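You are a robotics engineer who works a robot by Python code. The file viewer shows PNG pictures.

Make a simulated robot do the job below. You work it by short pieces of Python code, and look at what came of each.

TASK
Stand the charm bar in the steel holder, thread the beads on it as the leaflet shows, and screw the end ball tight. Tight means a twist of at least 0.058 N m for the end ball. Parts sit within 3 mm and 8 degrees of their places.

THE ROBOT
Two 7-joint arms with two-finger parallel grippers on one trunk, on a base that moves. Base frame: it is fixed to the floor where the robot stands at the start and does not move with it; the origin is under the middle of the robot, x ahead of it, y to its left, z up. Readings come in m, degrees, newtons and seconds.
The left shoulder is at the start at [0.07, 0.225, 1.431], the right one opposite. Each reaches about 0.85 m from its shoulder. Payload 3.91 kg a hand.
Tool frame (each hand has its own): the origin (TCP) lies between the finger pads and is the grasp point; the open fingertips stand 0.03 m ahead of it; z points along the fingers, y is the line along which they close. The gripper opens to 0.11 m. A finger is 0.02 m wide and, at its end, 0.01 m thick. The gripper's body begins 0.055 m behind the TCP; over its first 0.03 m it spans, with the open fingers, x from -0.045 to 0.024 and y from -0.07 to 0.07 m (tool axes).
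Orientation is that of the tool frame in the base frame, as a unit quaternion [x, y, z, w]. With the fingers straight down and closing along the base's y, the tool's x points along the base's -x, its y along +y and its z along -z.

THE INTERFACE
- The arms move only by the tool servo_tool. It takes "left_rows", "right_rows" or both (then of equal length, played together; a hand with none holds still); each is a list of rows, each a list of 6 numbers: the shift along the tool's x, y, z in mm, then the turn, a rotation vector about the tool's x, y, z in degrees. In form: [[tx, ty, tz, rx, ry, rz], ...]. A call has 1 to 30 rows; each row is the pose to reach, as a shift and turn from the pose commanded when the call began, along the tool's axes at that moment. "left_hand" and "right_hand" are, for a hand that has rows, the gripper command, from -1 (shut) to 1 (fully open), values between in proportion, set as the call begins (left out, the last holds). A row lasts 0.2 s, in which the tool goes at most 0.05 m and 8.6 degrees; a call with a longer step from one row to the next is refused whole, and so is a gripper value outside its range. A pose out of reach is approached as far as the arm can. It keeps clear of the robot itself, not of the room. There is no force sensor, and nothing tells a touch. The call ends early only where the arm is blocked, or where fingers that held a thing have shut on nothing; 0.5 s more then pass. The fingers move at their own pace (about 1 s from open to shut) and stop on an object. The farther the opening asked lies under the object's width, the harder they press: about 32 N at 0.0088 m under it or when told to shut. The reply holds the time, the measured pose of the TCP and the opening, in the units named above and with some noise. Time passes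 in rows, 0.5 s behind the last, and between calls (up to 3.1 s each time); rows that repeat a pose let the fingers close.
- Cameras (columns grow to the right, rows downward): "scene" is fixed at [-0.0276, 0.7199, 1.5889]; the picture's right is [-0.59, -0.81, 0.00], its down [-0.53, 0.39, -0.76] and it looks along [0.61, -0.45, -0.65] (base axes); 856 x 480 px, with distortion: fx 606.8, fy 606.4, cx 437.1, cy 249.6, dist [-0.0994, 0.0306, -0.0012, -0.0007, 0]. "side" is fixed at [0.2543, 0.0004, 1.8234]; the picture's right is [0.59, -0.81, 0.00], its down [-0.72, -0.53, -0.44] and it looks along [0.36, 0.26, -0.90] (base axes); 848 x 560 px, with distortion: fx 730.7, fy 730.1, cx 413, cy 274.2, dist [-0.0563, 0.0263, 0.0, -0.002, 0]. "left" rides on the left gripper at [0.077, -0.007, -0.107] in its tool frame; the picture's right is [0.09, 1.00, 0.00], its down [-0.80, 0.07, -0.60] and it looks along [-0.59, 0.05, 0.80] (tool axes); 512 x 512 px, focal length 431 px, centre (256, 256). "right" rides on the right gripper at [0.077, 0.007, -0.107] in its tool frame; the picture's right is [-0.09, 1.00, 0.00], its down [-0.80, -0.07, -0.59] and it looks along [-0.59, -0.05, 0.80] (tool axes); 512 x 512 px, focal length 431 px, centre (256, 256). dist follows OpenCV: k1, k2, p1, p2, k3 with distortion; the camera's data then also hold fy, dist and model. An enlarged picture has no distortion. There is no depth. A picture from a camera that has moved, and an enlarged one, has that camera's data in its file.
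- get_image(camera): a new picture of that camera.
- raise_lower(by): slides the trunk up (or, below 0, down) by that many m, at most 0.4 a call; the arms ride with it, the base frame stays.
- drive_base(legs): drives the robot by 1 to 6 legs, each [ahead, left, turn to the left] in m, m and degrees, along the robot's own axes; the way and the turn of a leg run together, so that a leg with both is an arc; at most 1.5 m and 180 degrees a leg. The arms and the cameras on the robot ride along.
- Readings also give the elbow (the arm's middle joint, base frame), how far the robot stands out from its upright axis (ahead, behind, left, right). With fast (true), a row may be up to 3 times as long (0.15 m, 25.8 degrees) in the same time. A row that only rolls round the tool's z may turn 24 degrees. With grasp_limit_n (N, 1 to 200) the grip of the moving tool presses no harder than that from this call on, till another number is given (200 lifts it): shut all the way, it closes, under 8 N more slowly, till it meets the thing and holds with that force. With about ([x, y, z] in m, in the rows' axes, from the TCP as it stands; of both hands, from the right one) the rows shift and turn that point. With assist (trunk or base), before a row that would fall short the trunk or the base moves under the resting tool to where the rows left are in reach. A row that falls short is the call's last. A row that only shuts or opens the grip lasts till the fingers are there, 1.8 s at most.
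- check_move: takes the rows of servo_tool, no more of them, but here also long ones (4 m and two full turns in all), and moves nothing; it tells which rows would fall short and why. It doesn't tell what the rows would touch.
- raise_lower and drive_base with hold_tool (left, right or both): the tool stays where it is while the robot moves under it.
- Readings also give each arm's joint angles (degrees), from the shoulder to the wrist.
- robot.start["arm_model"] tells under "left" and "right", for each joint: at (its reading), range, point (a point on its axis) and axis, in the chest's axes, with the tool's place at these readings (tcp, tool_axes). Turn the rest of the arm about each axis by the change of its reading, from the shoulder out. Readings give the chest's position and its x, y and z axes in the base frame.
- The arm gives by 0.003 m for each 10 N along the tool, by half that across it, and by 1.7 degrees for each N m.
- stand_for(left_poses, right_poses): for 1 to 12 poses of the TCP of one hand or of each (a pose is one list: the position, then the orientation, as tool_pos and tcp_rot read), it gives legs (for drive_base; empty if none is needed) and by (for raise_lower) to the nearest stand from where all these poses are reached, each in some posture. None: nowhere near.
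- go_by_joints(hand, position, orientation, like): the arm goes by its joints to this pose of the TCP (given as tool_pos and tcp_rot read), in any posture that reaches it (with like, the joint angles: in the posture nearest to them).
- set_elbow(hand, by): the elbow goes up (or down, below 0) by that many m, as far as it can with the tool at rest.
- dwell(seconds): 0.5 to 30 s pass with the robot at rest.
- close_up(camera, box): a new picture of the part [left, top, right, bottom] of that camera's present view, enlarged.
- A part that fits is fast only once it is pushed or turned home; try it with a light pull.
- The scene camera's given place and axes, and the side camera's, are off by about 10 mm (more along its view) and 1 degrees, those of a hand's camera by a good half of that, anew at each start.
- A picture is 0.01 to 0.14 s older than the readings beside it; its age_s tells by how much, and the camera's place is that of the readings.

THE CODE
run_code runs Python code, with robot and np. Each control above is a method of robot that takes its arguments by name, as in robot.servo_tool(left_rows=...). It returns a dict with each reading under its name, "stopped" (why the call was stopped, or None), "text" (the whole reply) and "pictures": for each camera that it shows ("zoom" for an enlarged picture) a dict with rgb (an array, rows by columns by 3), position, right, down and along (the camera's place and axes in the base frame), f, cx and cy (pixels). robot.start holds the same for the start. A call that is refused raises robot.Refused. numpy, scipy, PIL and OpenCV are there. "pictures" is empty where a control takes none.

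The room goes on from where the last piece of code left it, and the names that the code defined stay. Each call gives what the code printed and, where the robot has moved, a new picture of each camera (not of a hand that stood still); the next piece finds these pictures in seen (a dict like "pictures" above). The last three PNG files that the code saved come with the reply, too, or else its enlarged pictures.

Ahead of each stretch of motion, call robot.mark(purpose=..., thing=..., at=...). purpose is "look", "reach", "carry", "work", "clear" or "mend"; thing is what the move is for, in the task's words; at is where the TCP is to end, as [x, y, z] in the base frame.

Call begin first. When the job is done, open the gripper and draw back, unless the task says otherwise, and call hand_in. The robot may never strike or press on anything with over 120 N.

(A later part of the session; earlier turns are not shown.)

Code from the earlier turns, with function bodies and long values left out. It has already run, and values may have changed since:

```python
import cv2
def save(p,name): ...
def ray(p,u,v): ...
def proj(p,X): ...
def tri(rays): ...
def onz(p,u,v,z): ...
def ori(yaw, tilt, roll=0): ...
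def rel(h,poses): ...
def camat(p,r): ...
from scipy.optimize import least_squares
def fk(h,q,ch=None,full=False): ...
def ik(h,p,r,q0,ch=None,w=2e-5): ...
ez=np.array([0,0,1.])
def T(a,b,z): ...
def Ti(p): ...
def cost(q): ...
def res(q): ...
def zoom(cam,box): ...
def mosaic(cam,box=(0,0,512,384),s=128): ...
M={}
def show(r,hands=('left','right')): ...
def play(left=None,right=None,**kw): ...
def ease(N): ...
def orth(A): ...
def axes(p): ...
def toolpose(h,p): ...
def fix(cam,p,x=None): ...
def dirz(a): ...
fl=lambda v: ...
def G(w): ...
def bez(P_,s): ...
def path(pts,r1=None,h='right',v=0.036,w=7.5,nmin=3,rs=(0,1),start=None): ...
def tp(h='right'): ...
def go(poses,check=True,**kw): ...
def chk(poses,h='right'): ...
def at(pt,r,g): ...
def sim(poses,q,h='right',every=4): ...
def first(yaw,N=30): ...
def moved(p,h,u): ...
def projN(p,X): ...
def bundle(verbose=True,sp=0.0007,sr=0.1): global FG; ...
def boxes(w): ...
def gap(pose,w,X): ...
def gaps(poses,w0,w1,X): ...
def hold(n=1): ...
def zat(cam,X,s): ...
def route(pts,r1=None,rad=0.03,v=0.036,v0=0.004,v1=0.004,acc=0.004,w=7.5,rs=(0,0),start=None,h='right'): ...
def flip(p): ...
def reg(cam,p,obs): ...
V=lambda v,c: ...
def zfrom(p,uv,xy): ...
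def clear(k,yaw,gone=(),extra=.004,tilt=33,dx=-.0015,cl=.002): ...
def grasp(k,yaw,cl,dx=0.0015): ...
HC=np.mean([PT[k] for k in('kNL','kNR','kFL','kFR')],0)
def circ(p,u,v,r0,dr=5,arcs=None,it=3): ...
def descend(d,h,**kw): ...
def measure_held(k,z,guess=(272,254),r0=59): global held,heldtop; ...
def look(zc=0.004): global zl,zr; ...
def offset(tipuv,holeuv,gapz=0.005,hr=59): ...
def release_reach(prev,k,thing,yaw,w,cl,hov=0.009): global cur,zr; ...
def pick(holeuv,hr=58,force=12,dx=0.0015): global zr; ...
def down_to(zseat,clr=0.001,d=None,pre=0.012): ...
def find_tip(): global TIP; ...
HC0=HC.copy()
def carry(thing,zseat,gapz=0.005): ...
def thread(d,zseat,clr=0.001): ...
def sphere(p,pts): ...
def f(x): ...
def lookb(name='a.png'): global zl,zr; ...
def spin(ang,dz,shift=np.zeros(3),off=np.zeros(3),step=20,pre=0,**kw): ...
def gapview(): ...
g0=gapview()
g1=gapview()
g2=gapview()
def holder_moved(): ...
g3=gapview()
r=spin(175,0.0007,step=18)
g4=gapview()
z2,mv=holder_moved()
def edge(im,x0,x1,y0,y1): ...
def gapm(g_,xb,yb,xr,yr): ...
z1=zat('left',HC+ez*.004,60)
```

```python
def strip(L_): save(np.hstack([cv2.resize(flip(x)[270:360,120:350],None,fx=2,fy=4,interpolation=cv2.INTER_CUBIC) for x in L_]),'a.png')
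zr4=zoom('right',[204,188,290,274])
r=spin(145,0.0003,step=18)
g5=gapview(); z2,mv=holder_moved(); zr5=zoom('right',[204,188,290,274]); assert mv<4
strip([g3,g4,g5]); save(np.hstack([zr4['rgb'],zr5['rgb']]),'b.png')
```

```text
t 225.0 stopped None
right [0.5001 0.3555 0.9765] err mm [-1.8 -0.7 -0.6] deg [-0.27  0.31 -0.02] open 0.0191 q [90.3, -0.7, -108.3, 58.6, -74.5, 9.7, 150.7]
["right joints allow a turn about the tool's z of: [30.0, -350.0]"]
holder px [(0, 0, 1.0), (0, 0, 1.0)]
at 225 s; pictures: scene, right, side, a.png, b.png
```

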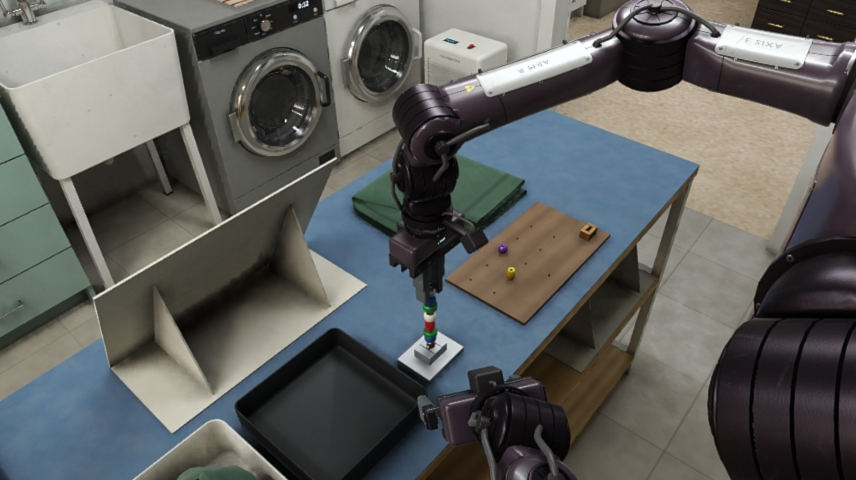

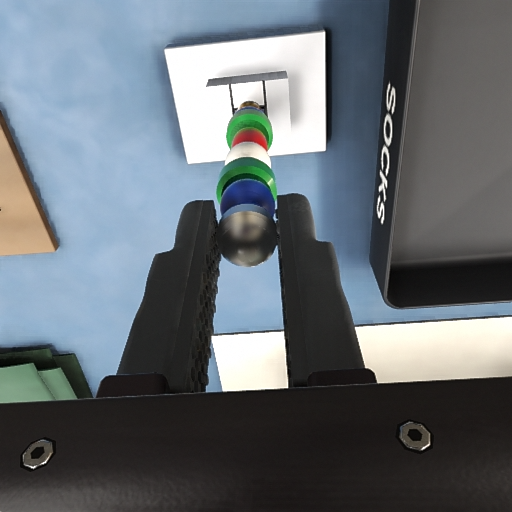

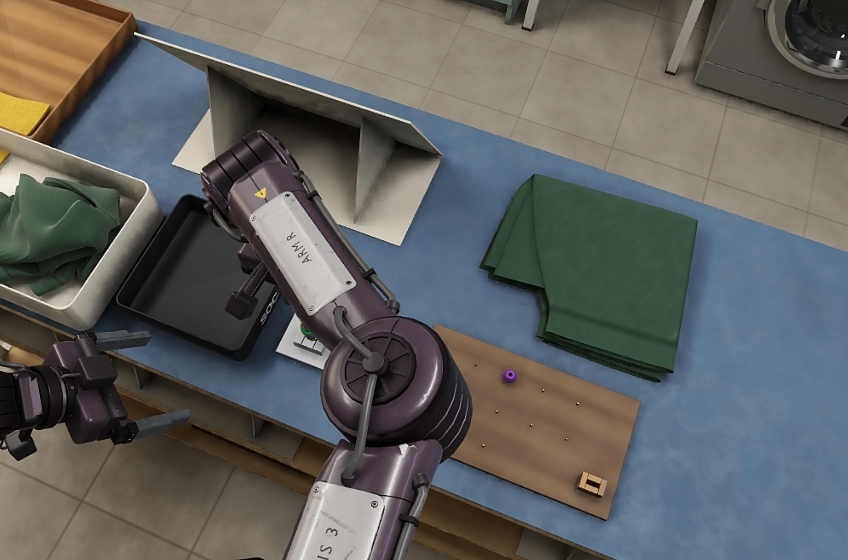

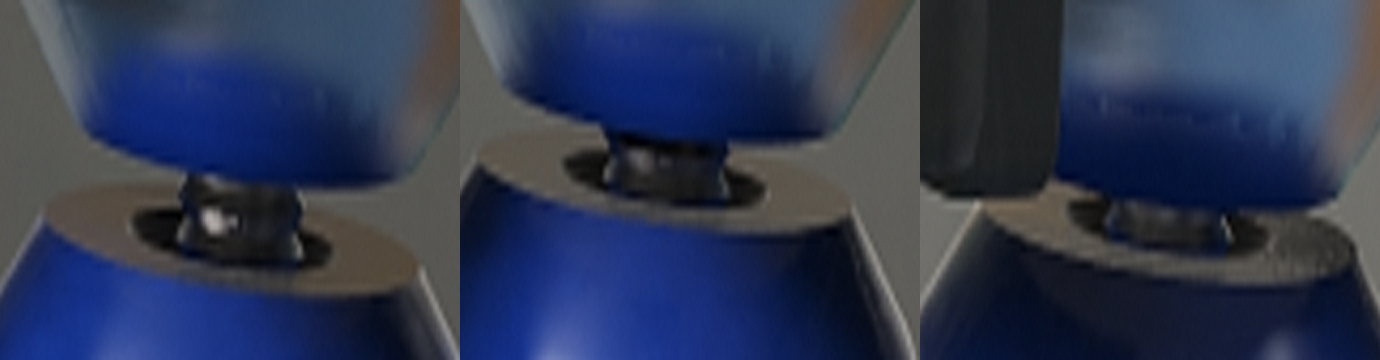

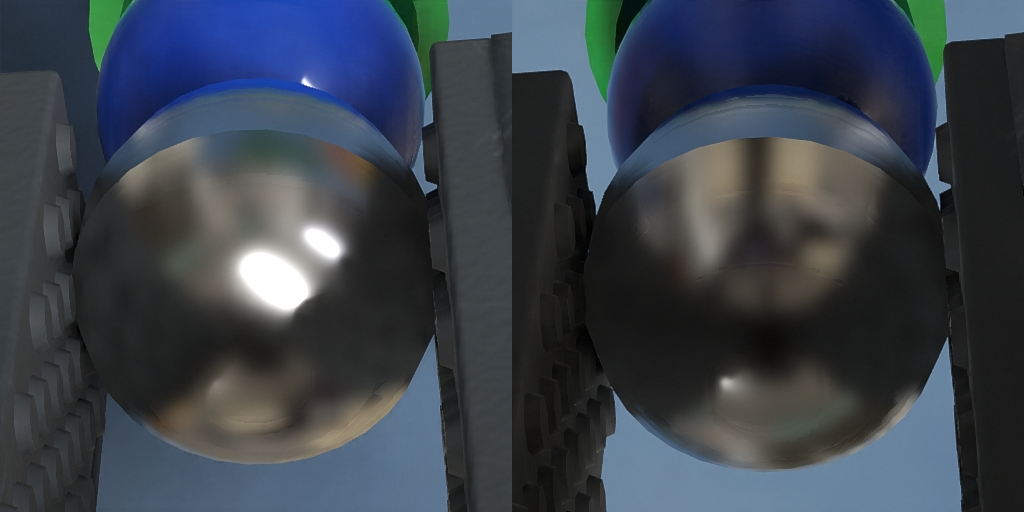

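```python
r=spin(-180,0.0,step=23,pre=1,right_hand=G(0.030),grasp_limit_n=12)
g6=gapview(); b6=zat('left',HC+ez*.004,60)
r=go(hold(),check=False,right_hand=-1,grasp_limit_n=10)
zr6=zoom('right',[204,188,290,274]); h6=mosaic('right',(128,0,384,256))
r=spin(25,0.0001,step=5)
g7=gapview(); z2,mv=holder_moved(); zr7=zoom('right',[204,188,290,274]); h7=mosaic('right',(128,0,384,256)); b7=zat('left',HC+ez*.004,60)
strip([g5,g6,g7]); save(np.vstack([np.hstack([zr6['rgb'],zr7['rgb']]),np.hstack([flip(b6),flip(b7)])]),'b.png')
```

```text
t 228.1 stopped None
right [0.5019 0.3561 0.9781] err mm [-0.  -0.1  1. ] deg [-0.24  0.09  0.34] open 0.0303 q [101.9, -5.3, -129.6, 65.7, -56.4, 26.7, -15.3]
["right joints allow a turn about the tool's z of: [210.0, -170.0]"]
t 229.5 stopped None
right [0.5017 0.3558 0.978 ] err mm [-0.2 -0.4  0.9] deg [-0.23 -0.03 -0.13] open 0.019 q [101.9, -5.1, -129.4, 66.0, -56.4, 26.3, -14.9]
 cam-derived [0.5033 0.3569 0.9788] [0.5739 0.2265 0.9788] err [1.3 0.7 1.7] [-0.08 -0.08 -0.14] chest z 1.3198
t 231.0 stopped None
right [0.5017 0.3564 0.9783] err mm [-0.2  0.2  1.3] deg [-0.13 -0.1   0.06] open 0.019 q [98.7, -3.5, -123.6, 64.1, -62.3, 22.0, 5.3]
["right joints allow a turn about the tool's z of: [180.0, -190.0]"]
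holder px [(0, 0, 1.0), (0, 0, 1.0)]
at 231 s; pictures: scene, right, side, a.png, b.png
```

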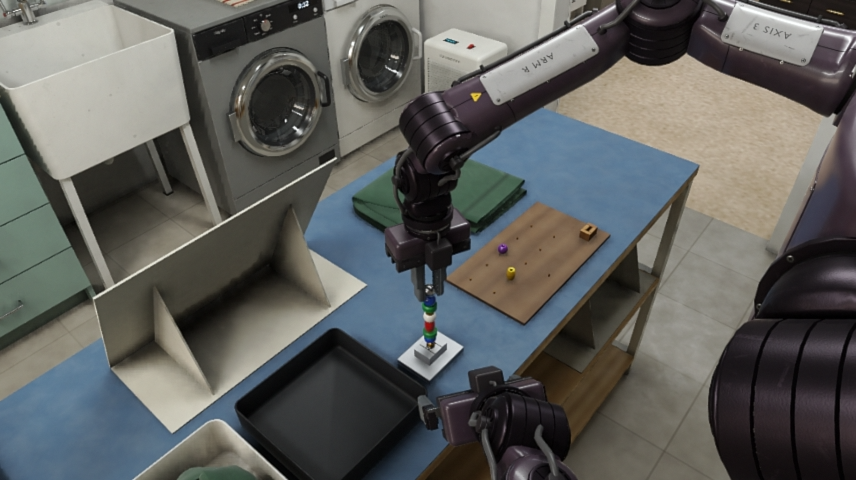

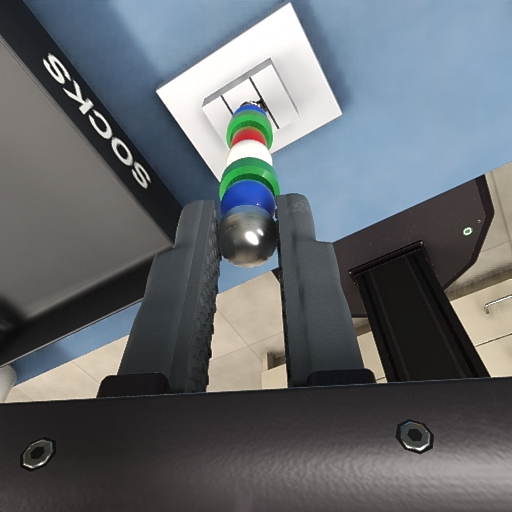

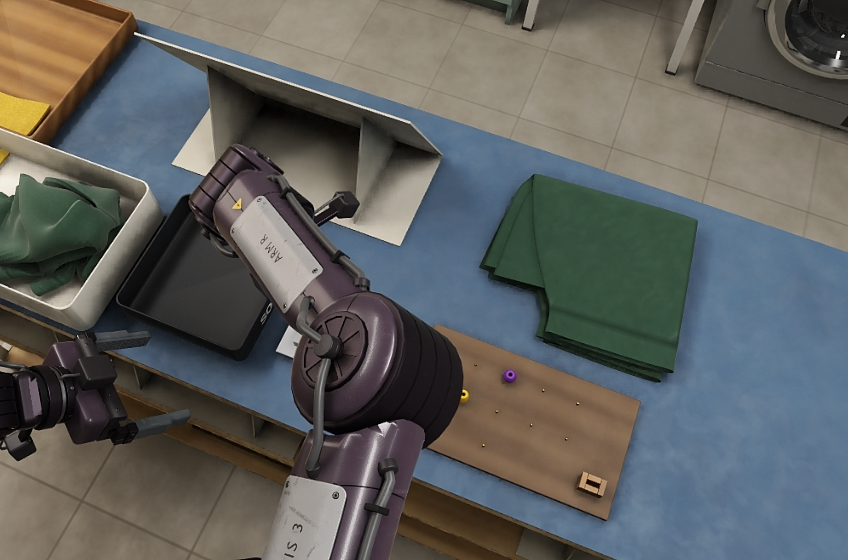

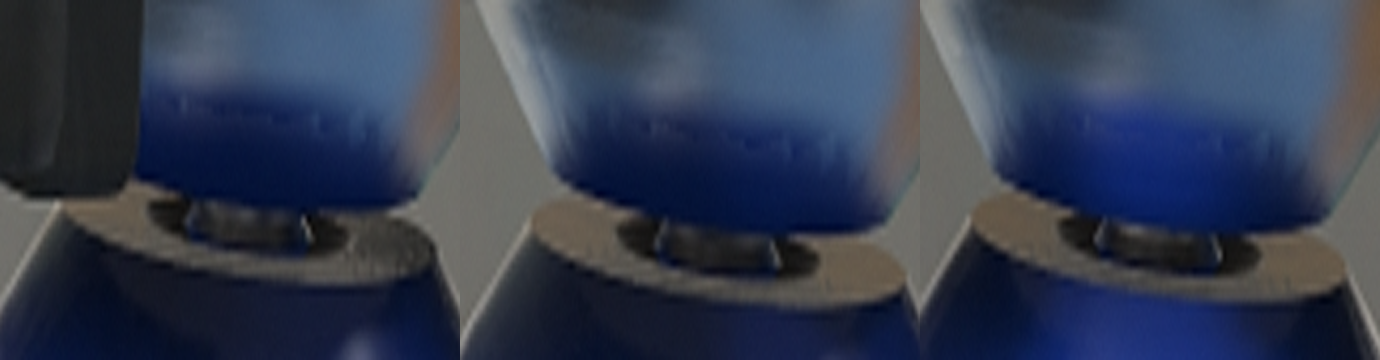

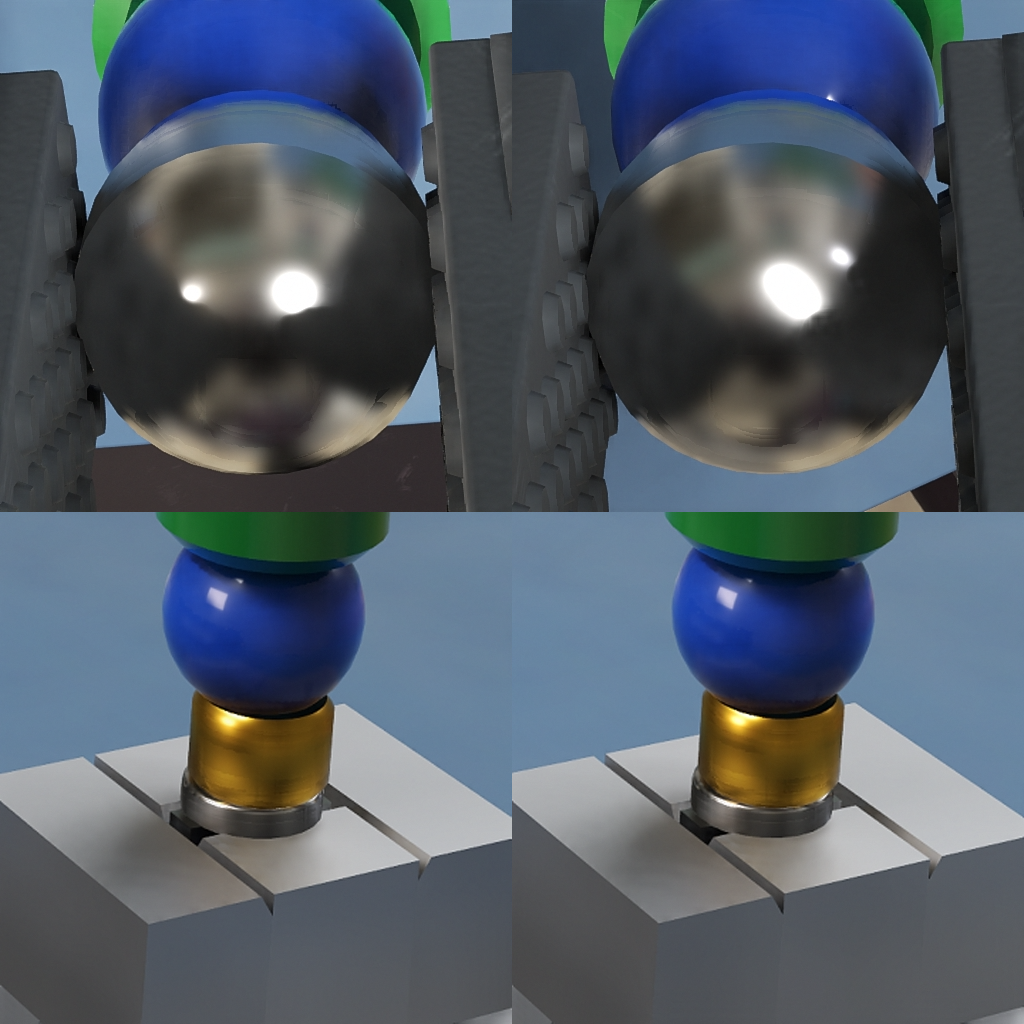

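```python
def ringprof(z,v0):
    f_=cv2.GaussianBlur(z['rgb'].astype('f4'),(0,0),0.7); xs=np.arange(125,390); ys=[]
    for x in xs:
        yc=int(v0+152*(1-np.sqrt(1-((x-257)/183.)**2))-(x-257)*0.02); y0,y1=yc-9,yc+9
        g_=np.linalg.norm(f_[y0+1:y1+1,x]-f_[y0-1:y1-1,x],axis=1); i=int(np.clip(g_.argmax(),1,len(g_)-2)); ys.append(y0+i+0.5*(g_[i-1]-g_[i+1])/(g_[i-1]-2*g_[i]+g_[i+1]-1e-9))
    ys=np.array(ys); mod=lambda q:q[0]+q[1]*(1-np.sqrt(1-((xs-q[2])/183.)**2))+q[3]*(xs-257)
    s=least_squares(lambda q:mod(q)-ys,[v0,152,257,0],loss='cauchy'); return xs,np.clip(s.fun,-1.5,1.5)
def plotprof(L_,name):
    im=np.full((110*len(L_),900,3),255,np.uint8)
    for i,(z,v0) in enumerate(L_):
        xs,e=ringprof(z,v0); cv2.polylines(im,[np.c_[(xs-120)*3.2,55+110*i+e*35].astype(np.int32)],False,(0,0,0),1,cv2.LINE_AA)
    save(im,name)
r=spin(150,0.0004,step=18,right_hand=-1,grasp_limit_n=3)
g8=gapview(); z2,mv=holder_moved(); zr8=zoom('right',[204,188,290,274]); b8=zat('left',HC+ez*.004,60)
strip([g5,g7,g8]); save(np.vstack([np.hstack([zr7['rgb'],zr8['rgb']]),np.hstack([flip(b7),flip(b8)])]),'b.png')
plotprof([(zr4,130),(zr5,137),(zr6,143),(zr7,143),(zr8,143)],'c.png')
```

```text
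t 233.4 stopped None
right [0.5013 0.3562 0.9752] err mm [-0.6 -0.  -1.4] deg [ 0.02 -0.11  0.09] open 0.0194 q [90.8, -0.2, -108.9, 60.0, -73.6, 9.7, 146.6]
["right joints allow a turn about the tool's z of: [30.0, -340.0]"]
holder px [(0, 0, 1.0), (0, 0, 1.0)]
code90:7: RuntimeWarning: invalid value encountered in sqrt
  ys=np.array(ys); mod=lambda q:q[0]+q[1]*(1-np.sqrt(1-((xs-q[2])/183.)**2))+q[3]*(xs-257)
at 233 s; pictures: scene, right, side, a.png, b.png, c.png
```

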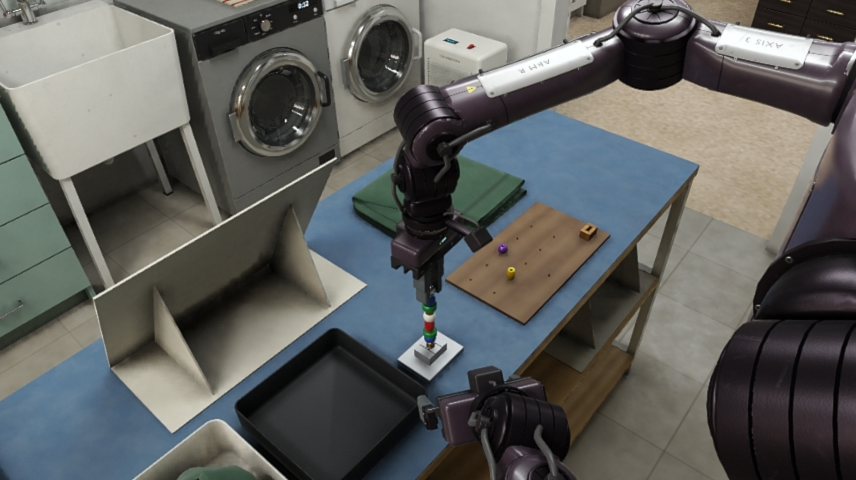

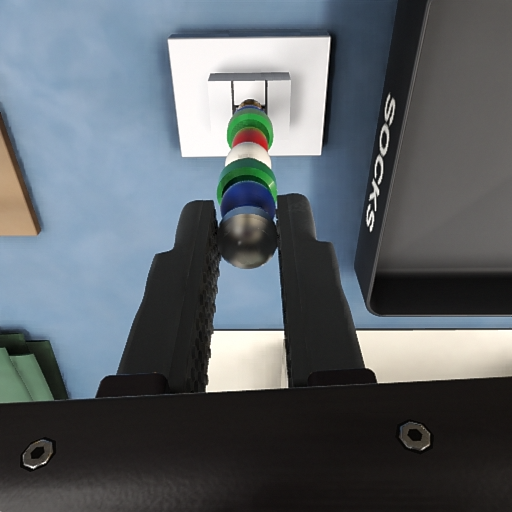

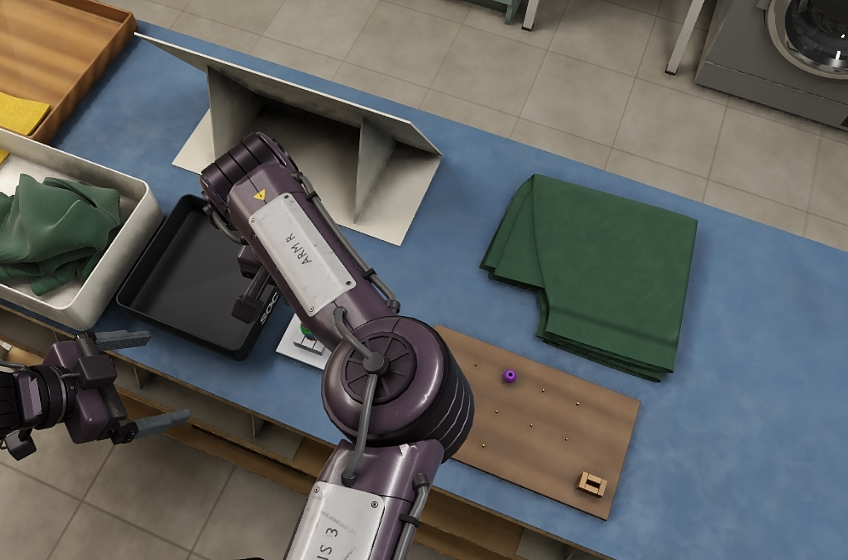

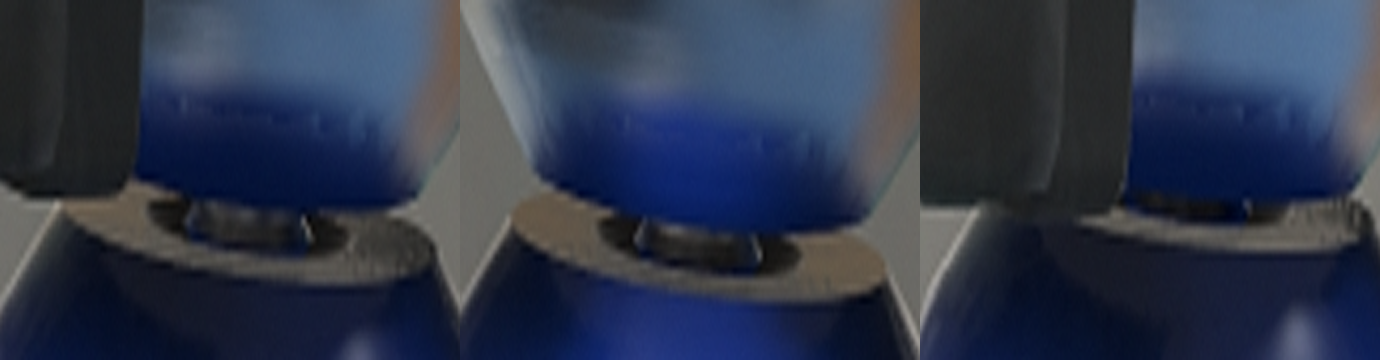

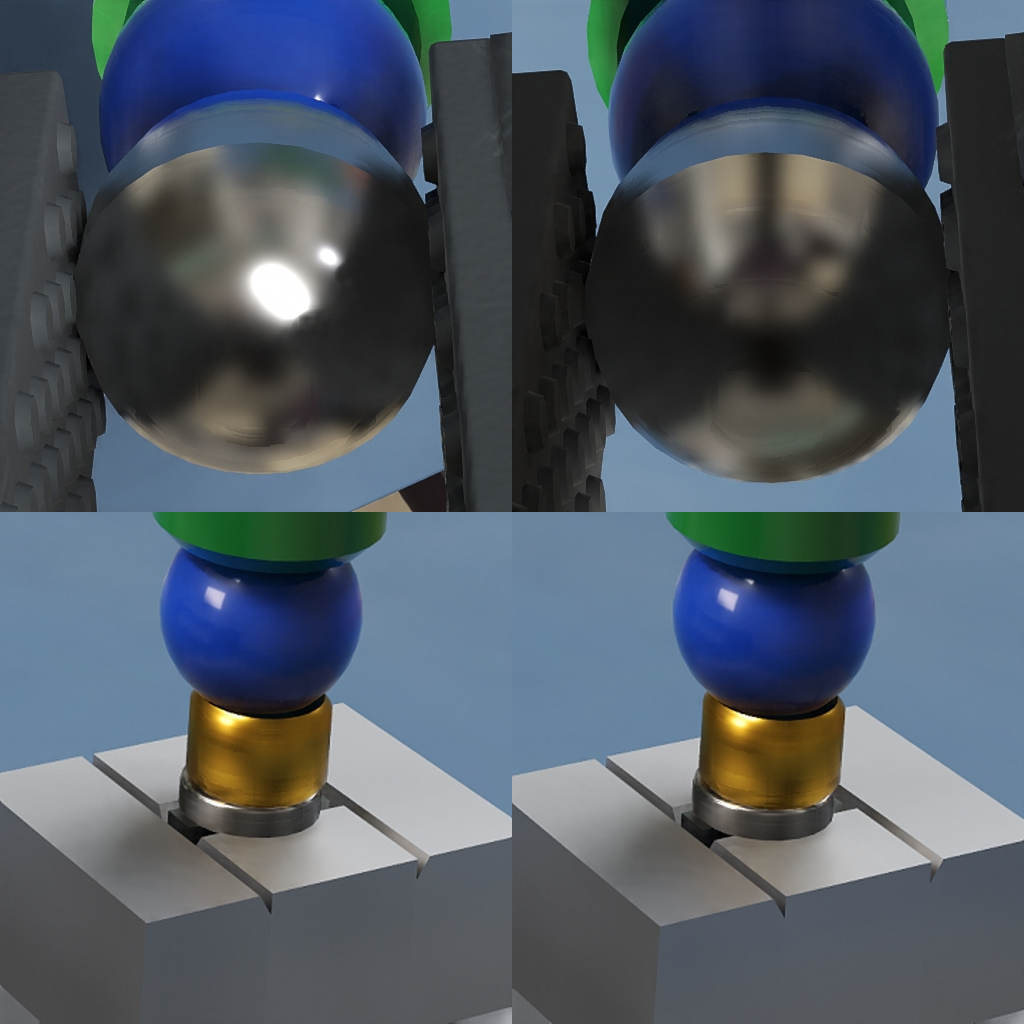

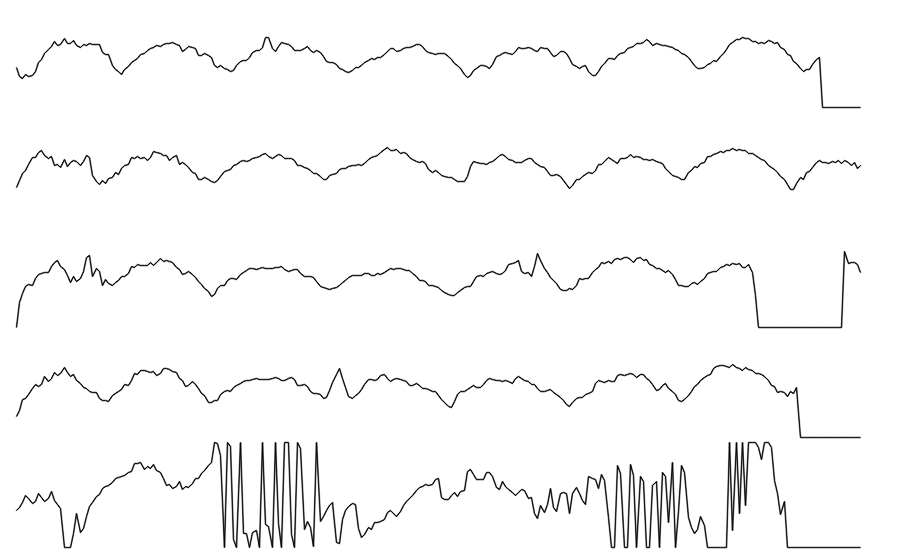

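```python
def v0of(z):
    f_=cv2.GaussianBlur(z['rgb'].astype('f4'),(0,0),0.7)[:,235:280]; g_=np.linalg.norm(f_[121:171]-f_[119:169],axis=2).mean(1); return 120+int(g_.argmax())
r=spin(-315,-0.0005,step=23,pre=1,right_hand=G(0.030),grasp_limit_n=12)
g9=gapview()
r=go(hold(),check=False,right_hand=-1,grasp_limit_n=3); zr9=zoom('right',[204,188,290,274])
r=spin(175,0.0004,step=18)
g10=gapview(); z2,mv=holder_moved(); zr10=zoom('right',[204,188,290,274]); b10=zat('left',HC+ez*.004,60)
strip([g7,g9,g10]); save(np.vstack([np.hstack([zr9['rgb'],zr10['rgb']]),np.hstack([flip(b8),flip(b10)])]),'b.png')
plotprof([(z,v0of(z)) for z in(zr7,zr8,zr9,zr10)],'c.png')
```

```text
t 237.8 stopped None
right [0.5009 0.3555 0.9772] err mm [-1.  -0.7  0.1] deg [-0.2   0.16  0.07] open 0.0302 q [103.7, -6.2, -132.8, 67.1, -52.5, 28.7, -152.2]
["right joints allow a turn about the tool's z of: [350.0, -30.0]"]
t 239.1 stopped None
right [0.5008 0.356  0.9776] err mm [-1.1 -0.2  0.5] deg [-0.36 -0.03  0.18] open 0.0192 q [103.8, -6.3, -132.8, 67.2, -52.5, 28.7, -152.2]
 cam-derived [0.5018 0.3573 0.9788] [0.5725 0.2273 0.9788] err [-0.2  1.1  1.6] [-0.21  0.08  0.32] chest z 1.3196
t 242.2 stopped None
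right [0.5016 0.3558 0.9777] err mm [-0.3 -0.4  1. ] deg [ 0.15  0.2  -0.  ] open 0.0192 q [90.6, -0.1, -109.3, 59.8, -73.2, 10.2, 6.5]
["right joints allow a turn about the tool's z of: [170.0, -200.0]"]
holder px [(0, 0, 1.0), (0, 0, 1.0)]
at 242 s; pictures: scene, right, side, a.png, b.png, c.png
```

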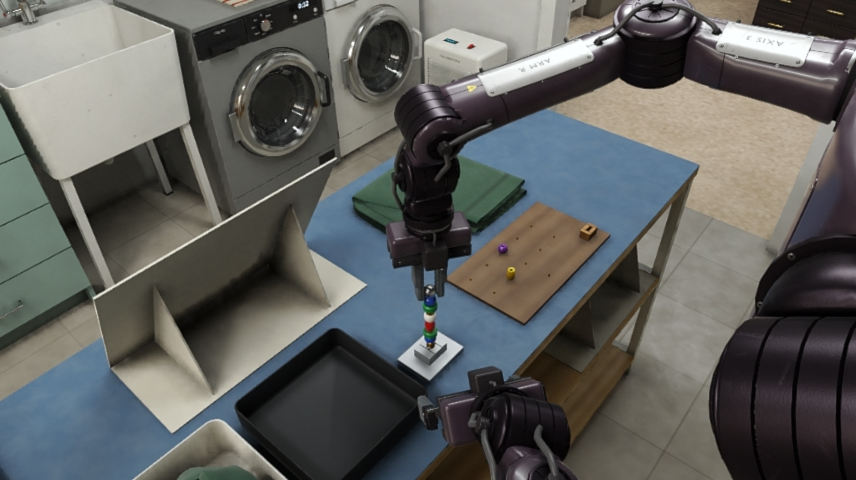

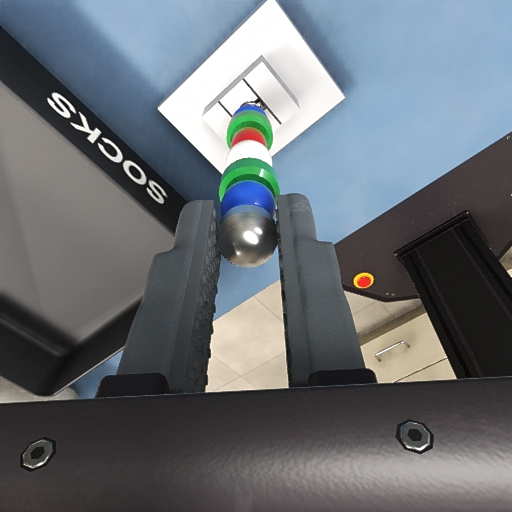

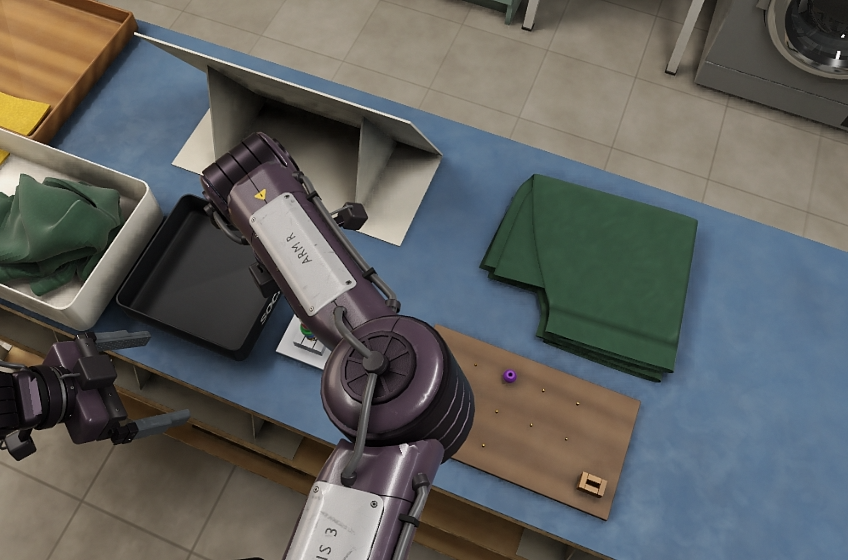

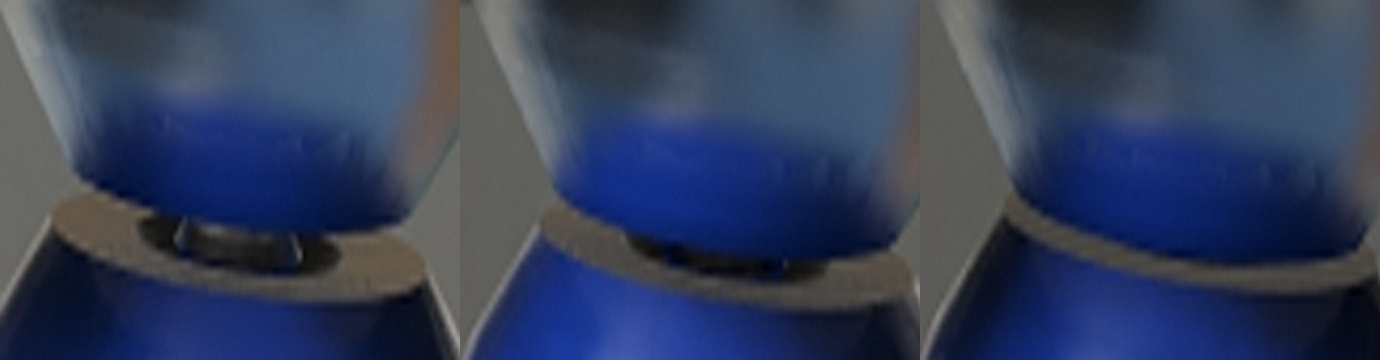

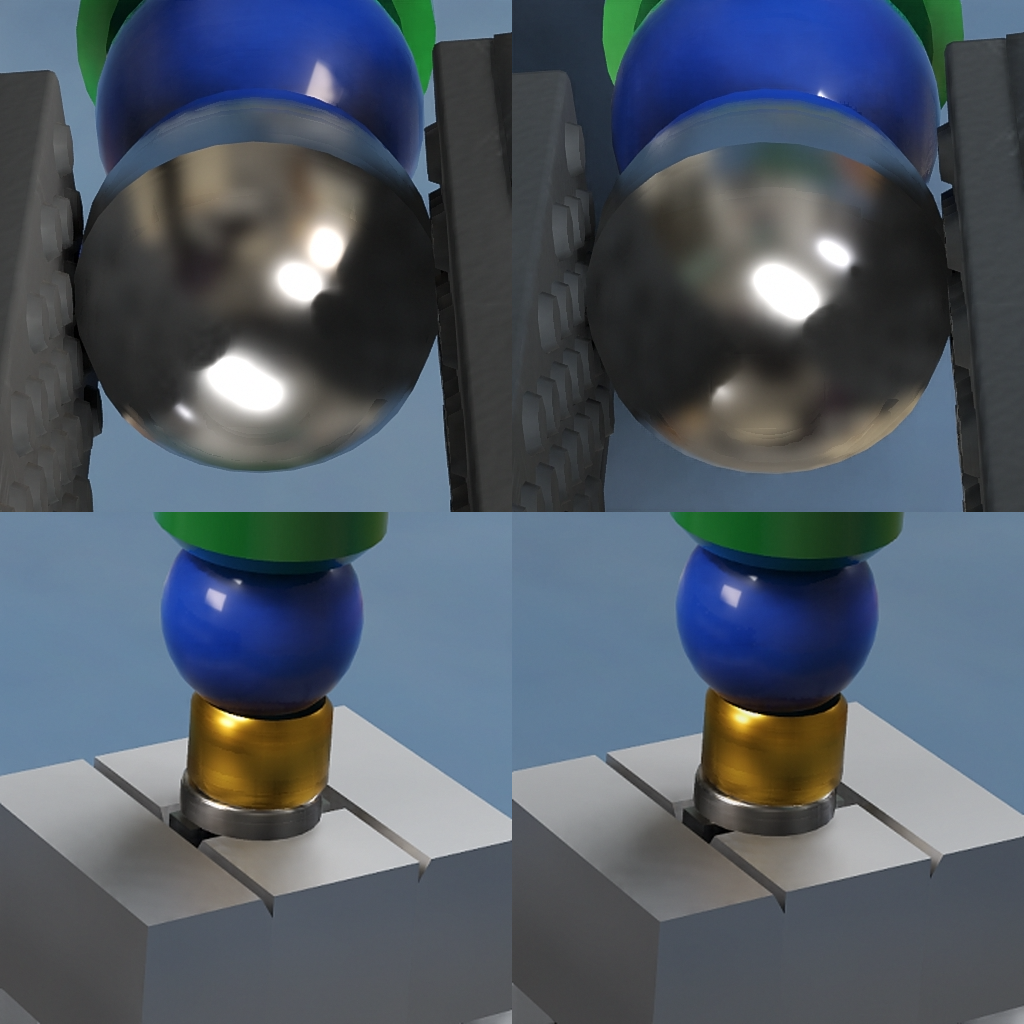

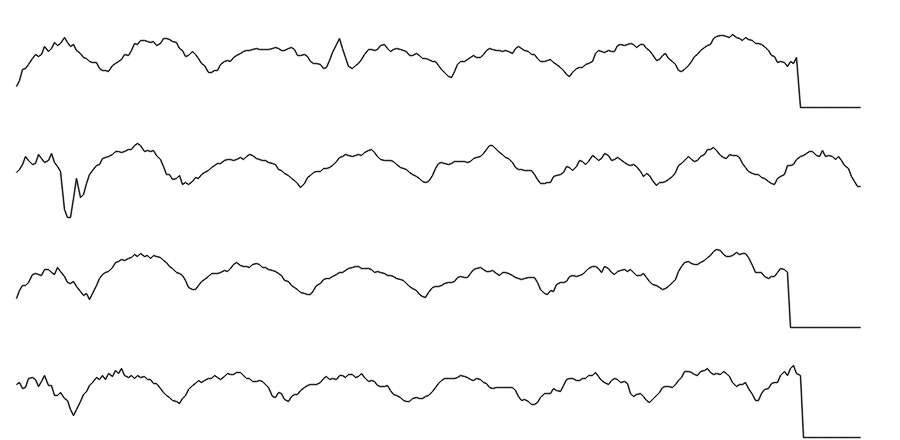

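```python
r=spin(148,0.0003,step=15)
g11=gapview(); z2,mv=holder_moved(); zr11=zoom('right',[204,188,290,274]); b11=zat('left',HC+ez*.004,60)
strip([g8,g10,g11]); save(np.vstack([np.hstack([zr10['rgb'],zr11['rgb']]),np.hstack([flip(b10),flip(b11)])]),'b.png')
plotprof([(z,v0of(z)) for z in(zr9,zr10,zr11)],'c.png')
```

```text
t 245.0 stopped None
right [0.501  0.3562 0.9768] err mm [-0.9 -0.   0.4] deg [-0.23 -0.02 -0.25] open 0.0192 q [89.6, -0.4, -107.1, 58.5, -75.2, 8.4, 153.5]
["right joints allow a turn about the tool's z of: [20.0, -350.0]"]
holder px [(0, 0, 1.0), (0, 0, 1.0)]
at 245 s; pictures: scene, right, side, a.png, b.png, c.png
```

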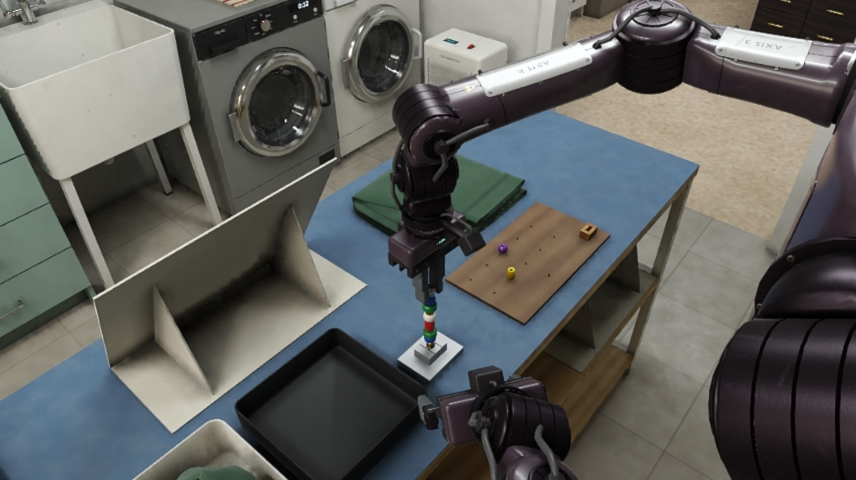

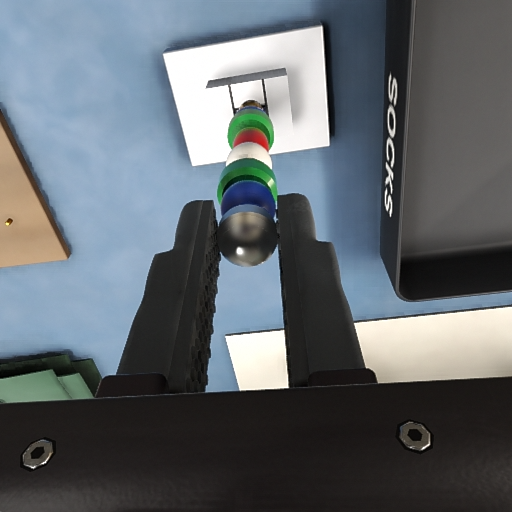

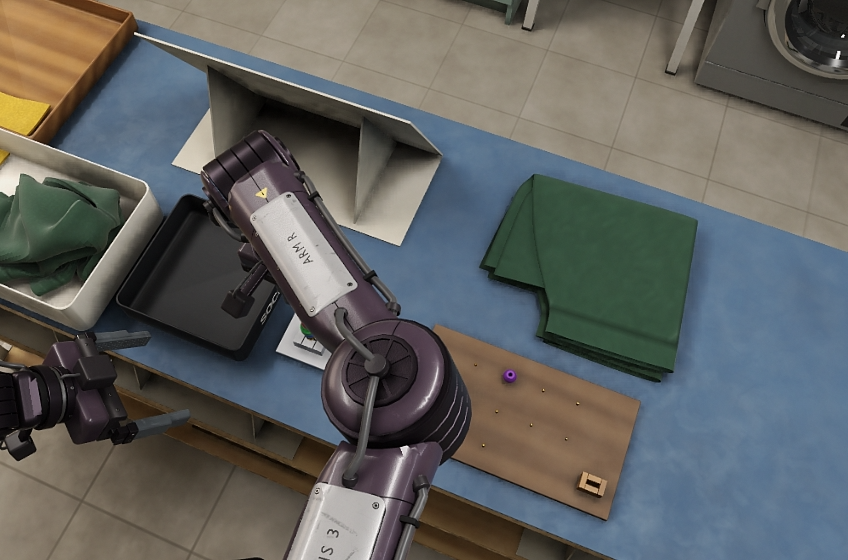

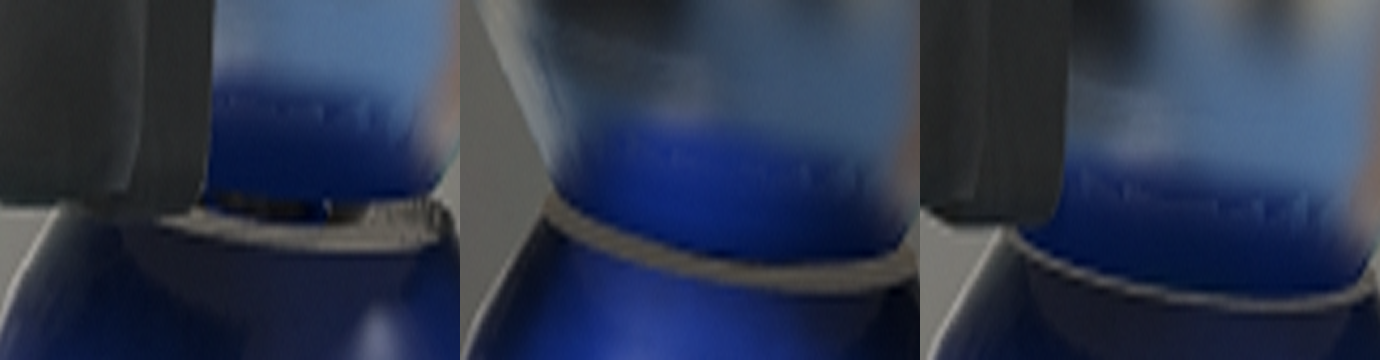

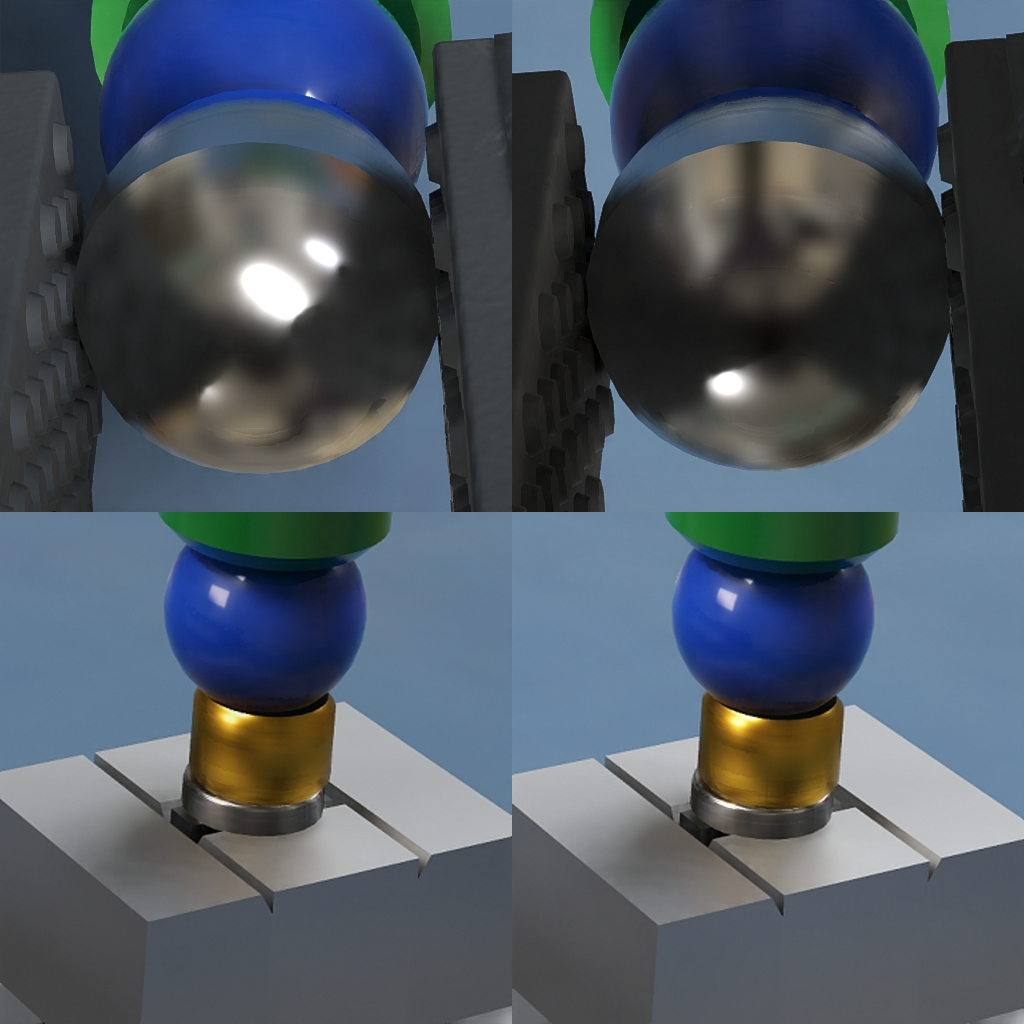

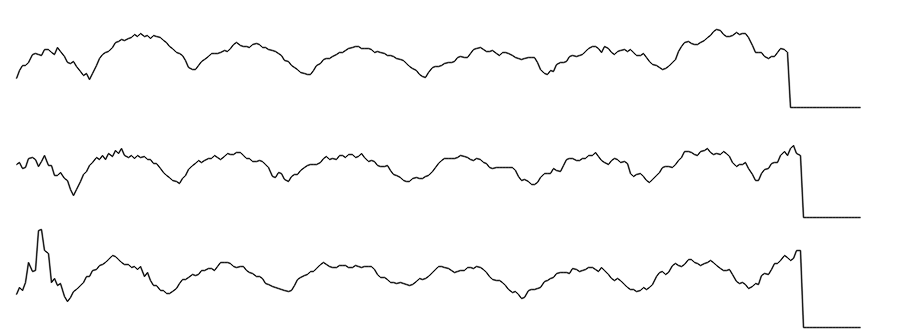

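```python
r=spin(-245,0.0,step=23,pre=1,right_hand=G(0.030),grasp_limit_n=12)
r=go(hold(),check=False,right_hand=-1,grasp_limit_n=3); zr12=zoom('right',[204,188,290,274])
r=spin(75,0.0002,step=10)
g13=gapview(); z2,mv=holder_moved(); zr13=zoom('right',[204,188,290,274]); b13=zat('left',HC+ez*.004,60)
strip([g10,g11,g13]); save(np.vstack([np.hstack([zr12['rgb'],zr13['rgb']]),np.hstack([flip(b11),flip(b13)])]),'b.png')
plotprof([(z,v0of(z)) for z in(zr11,zr12,zr13)],'c.png')
```

```text
t 248.6 stopped None
right [0.5012 0.3551 0.977 ] err mm [-0.7 -1.1  0.6] deg [-0.32  0.04 -0.02] open 0.0306 q [100.5, -4.5, -127.3, 65.0, -58.7, 24.8, -78.7]
["right joints allow a turn about the tool's z of: [270.0, -110.0]"]
t 250.0 stopped None
right [0.5016 0.3563 0.9769] err mm [-0.3  0.1  0.5] deg [-0.2  -0.3  -0.18] open 0.0193 q [100.7, -4.4, -127.2, 65.3, -58.6, 24.5, -78.5]
 cam-derived [0.5017 0.3563 0.9765] [0.5723 0.2264 0.9765] err [-0.2  0.1  0.1] [-0.08 -0.16 -0.22] chest z 1.3194
t 252.2 stopped None
right [0.5017 0.3565 0.9769] err mm [-0.2  0.3  0.7] deg [ 0.   -0.23 -0.46] open 0.0195 q [91.7, -0.8, -110.9, 60.0, -72.4, 11.5, -14.2]
["right joints allow a turn about the tool's z of: [190.0, -180.0]"]
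holder px [(0, 0, 1.0), (0, 0, 1.0)]
at 252 s; pictures: scene, right, side, a.png, b.png, c.png
```

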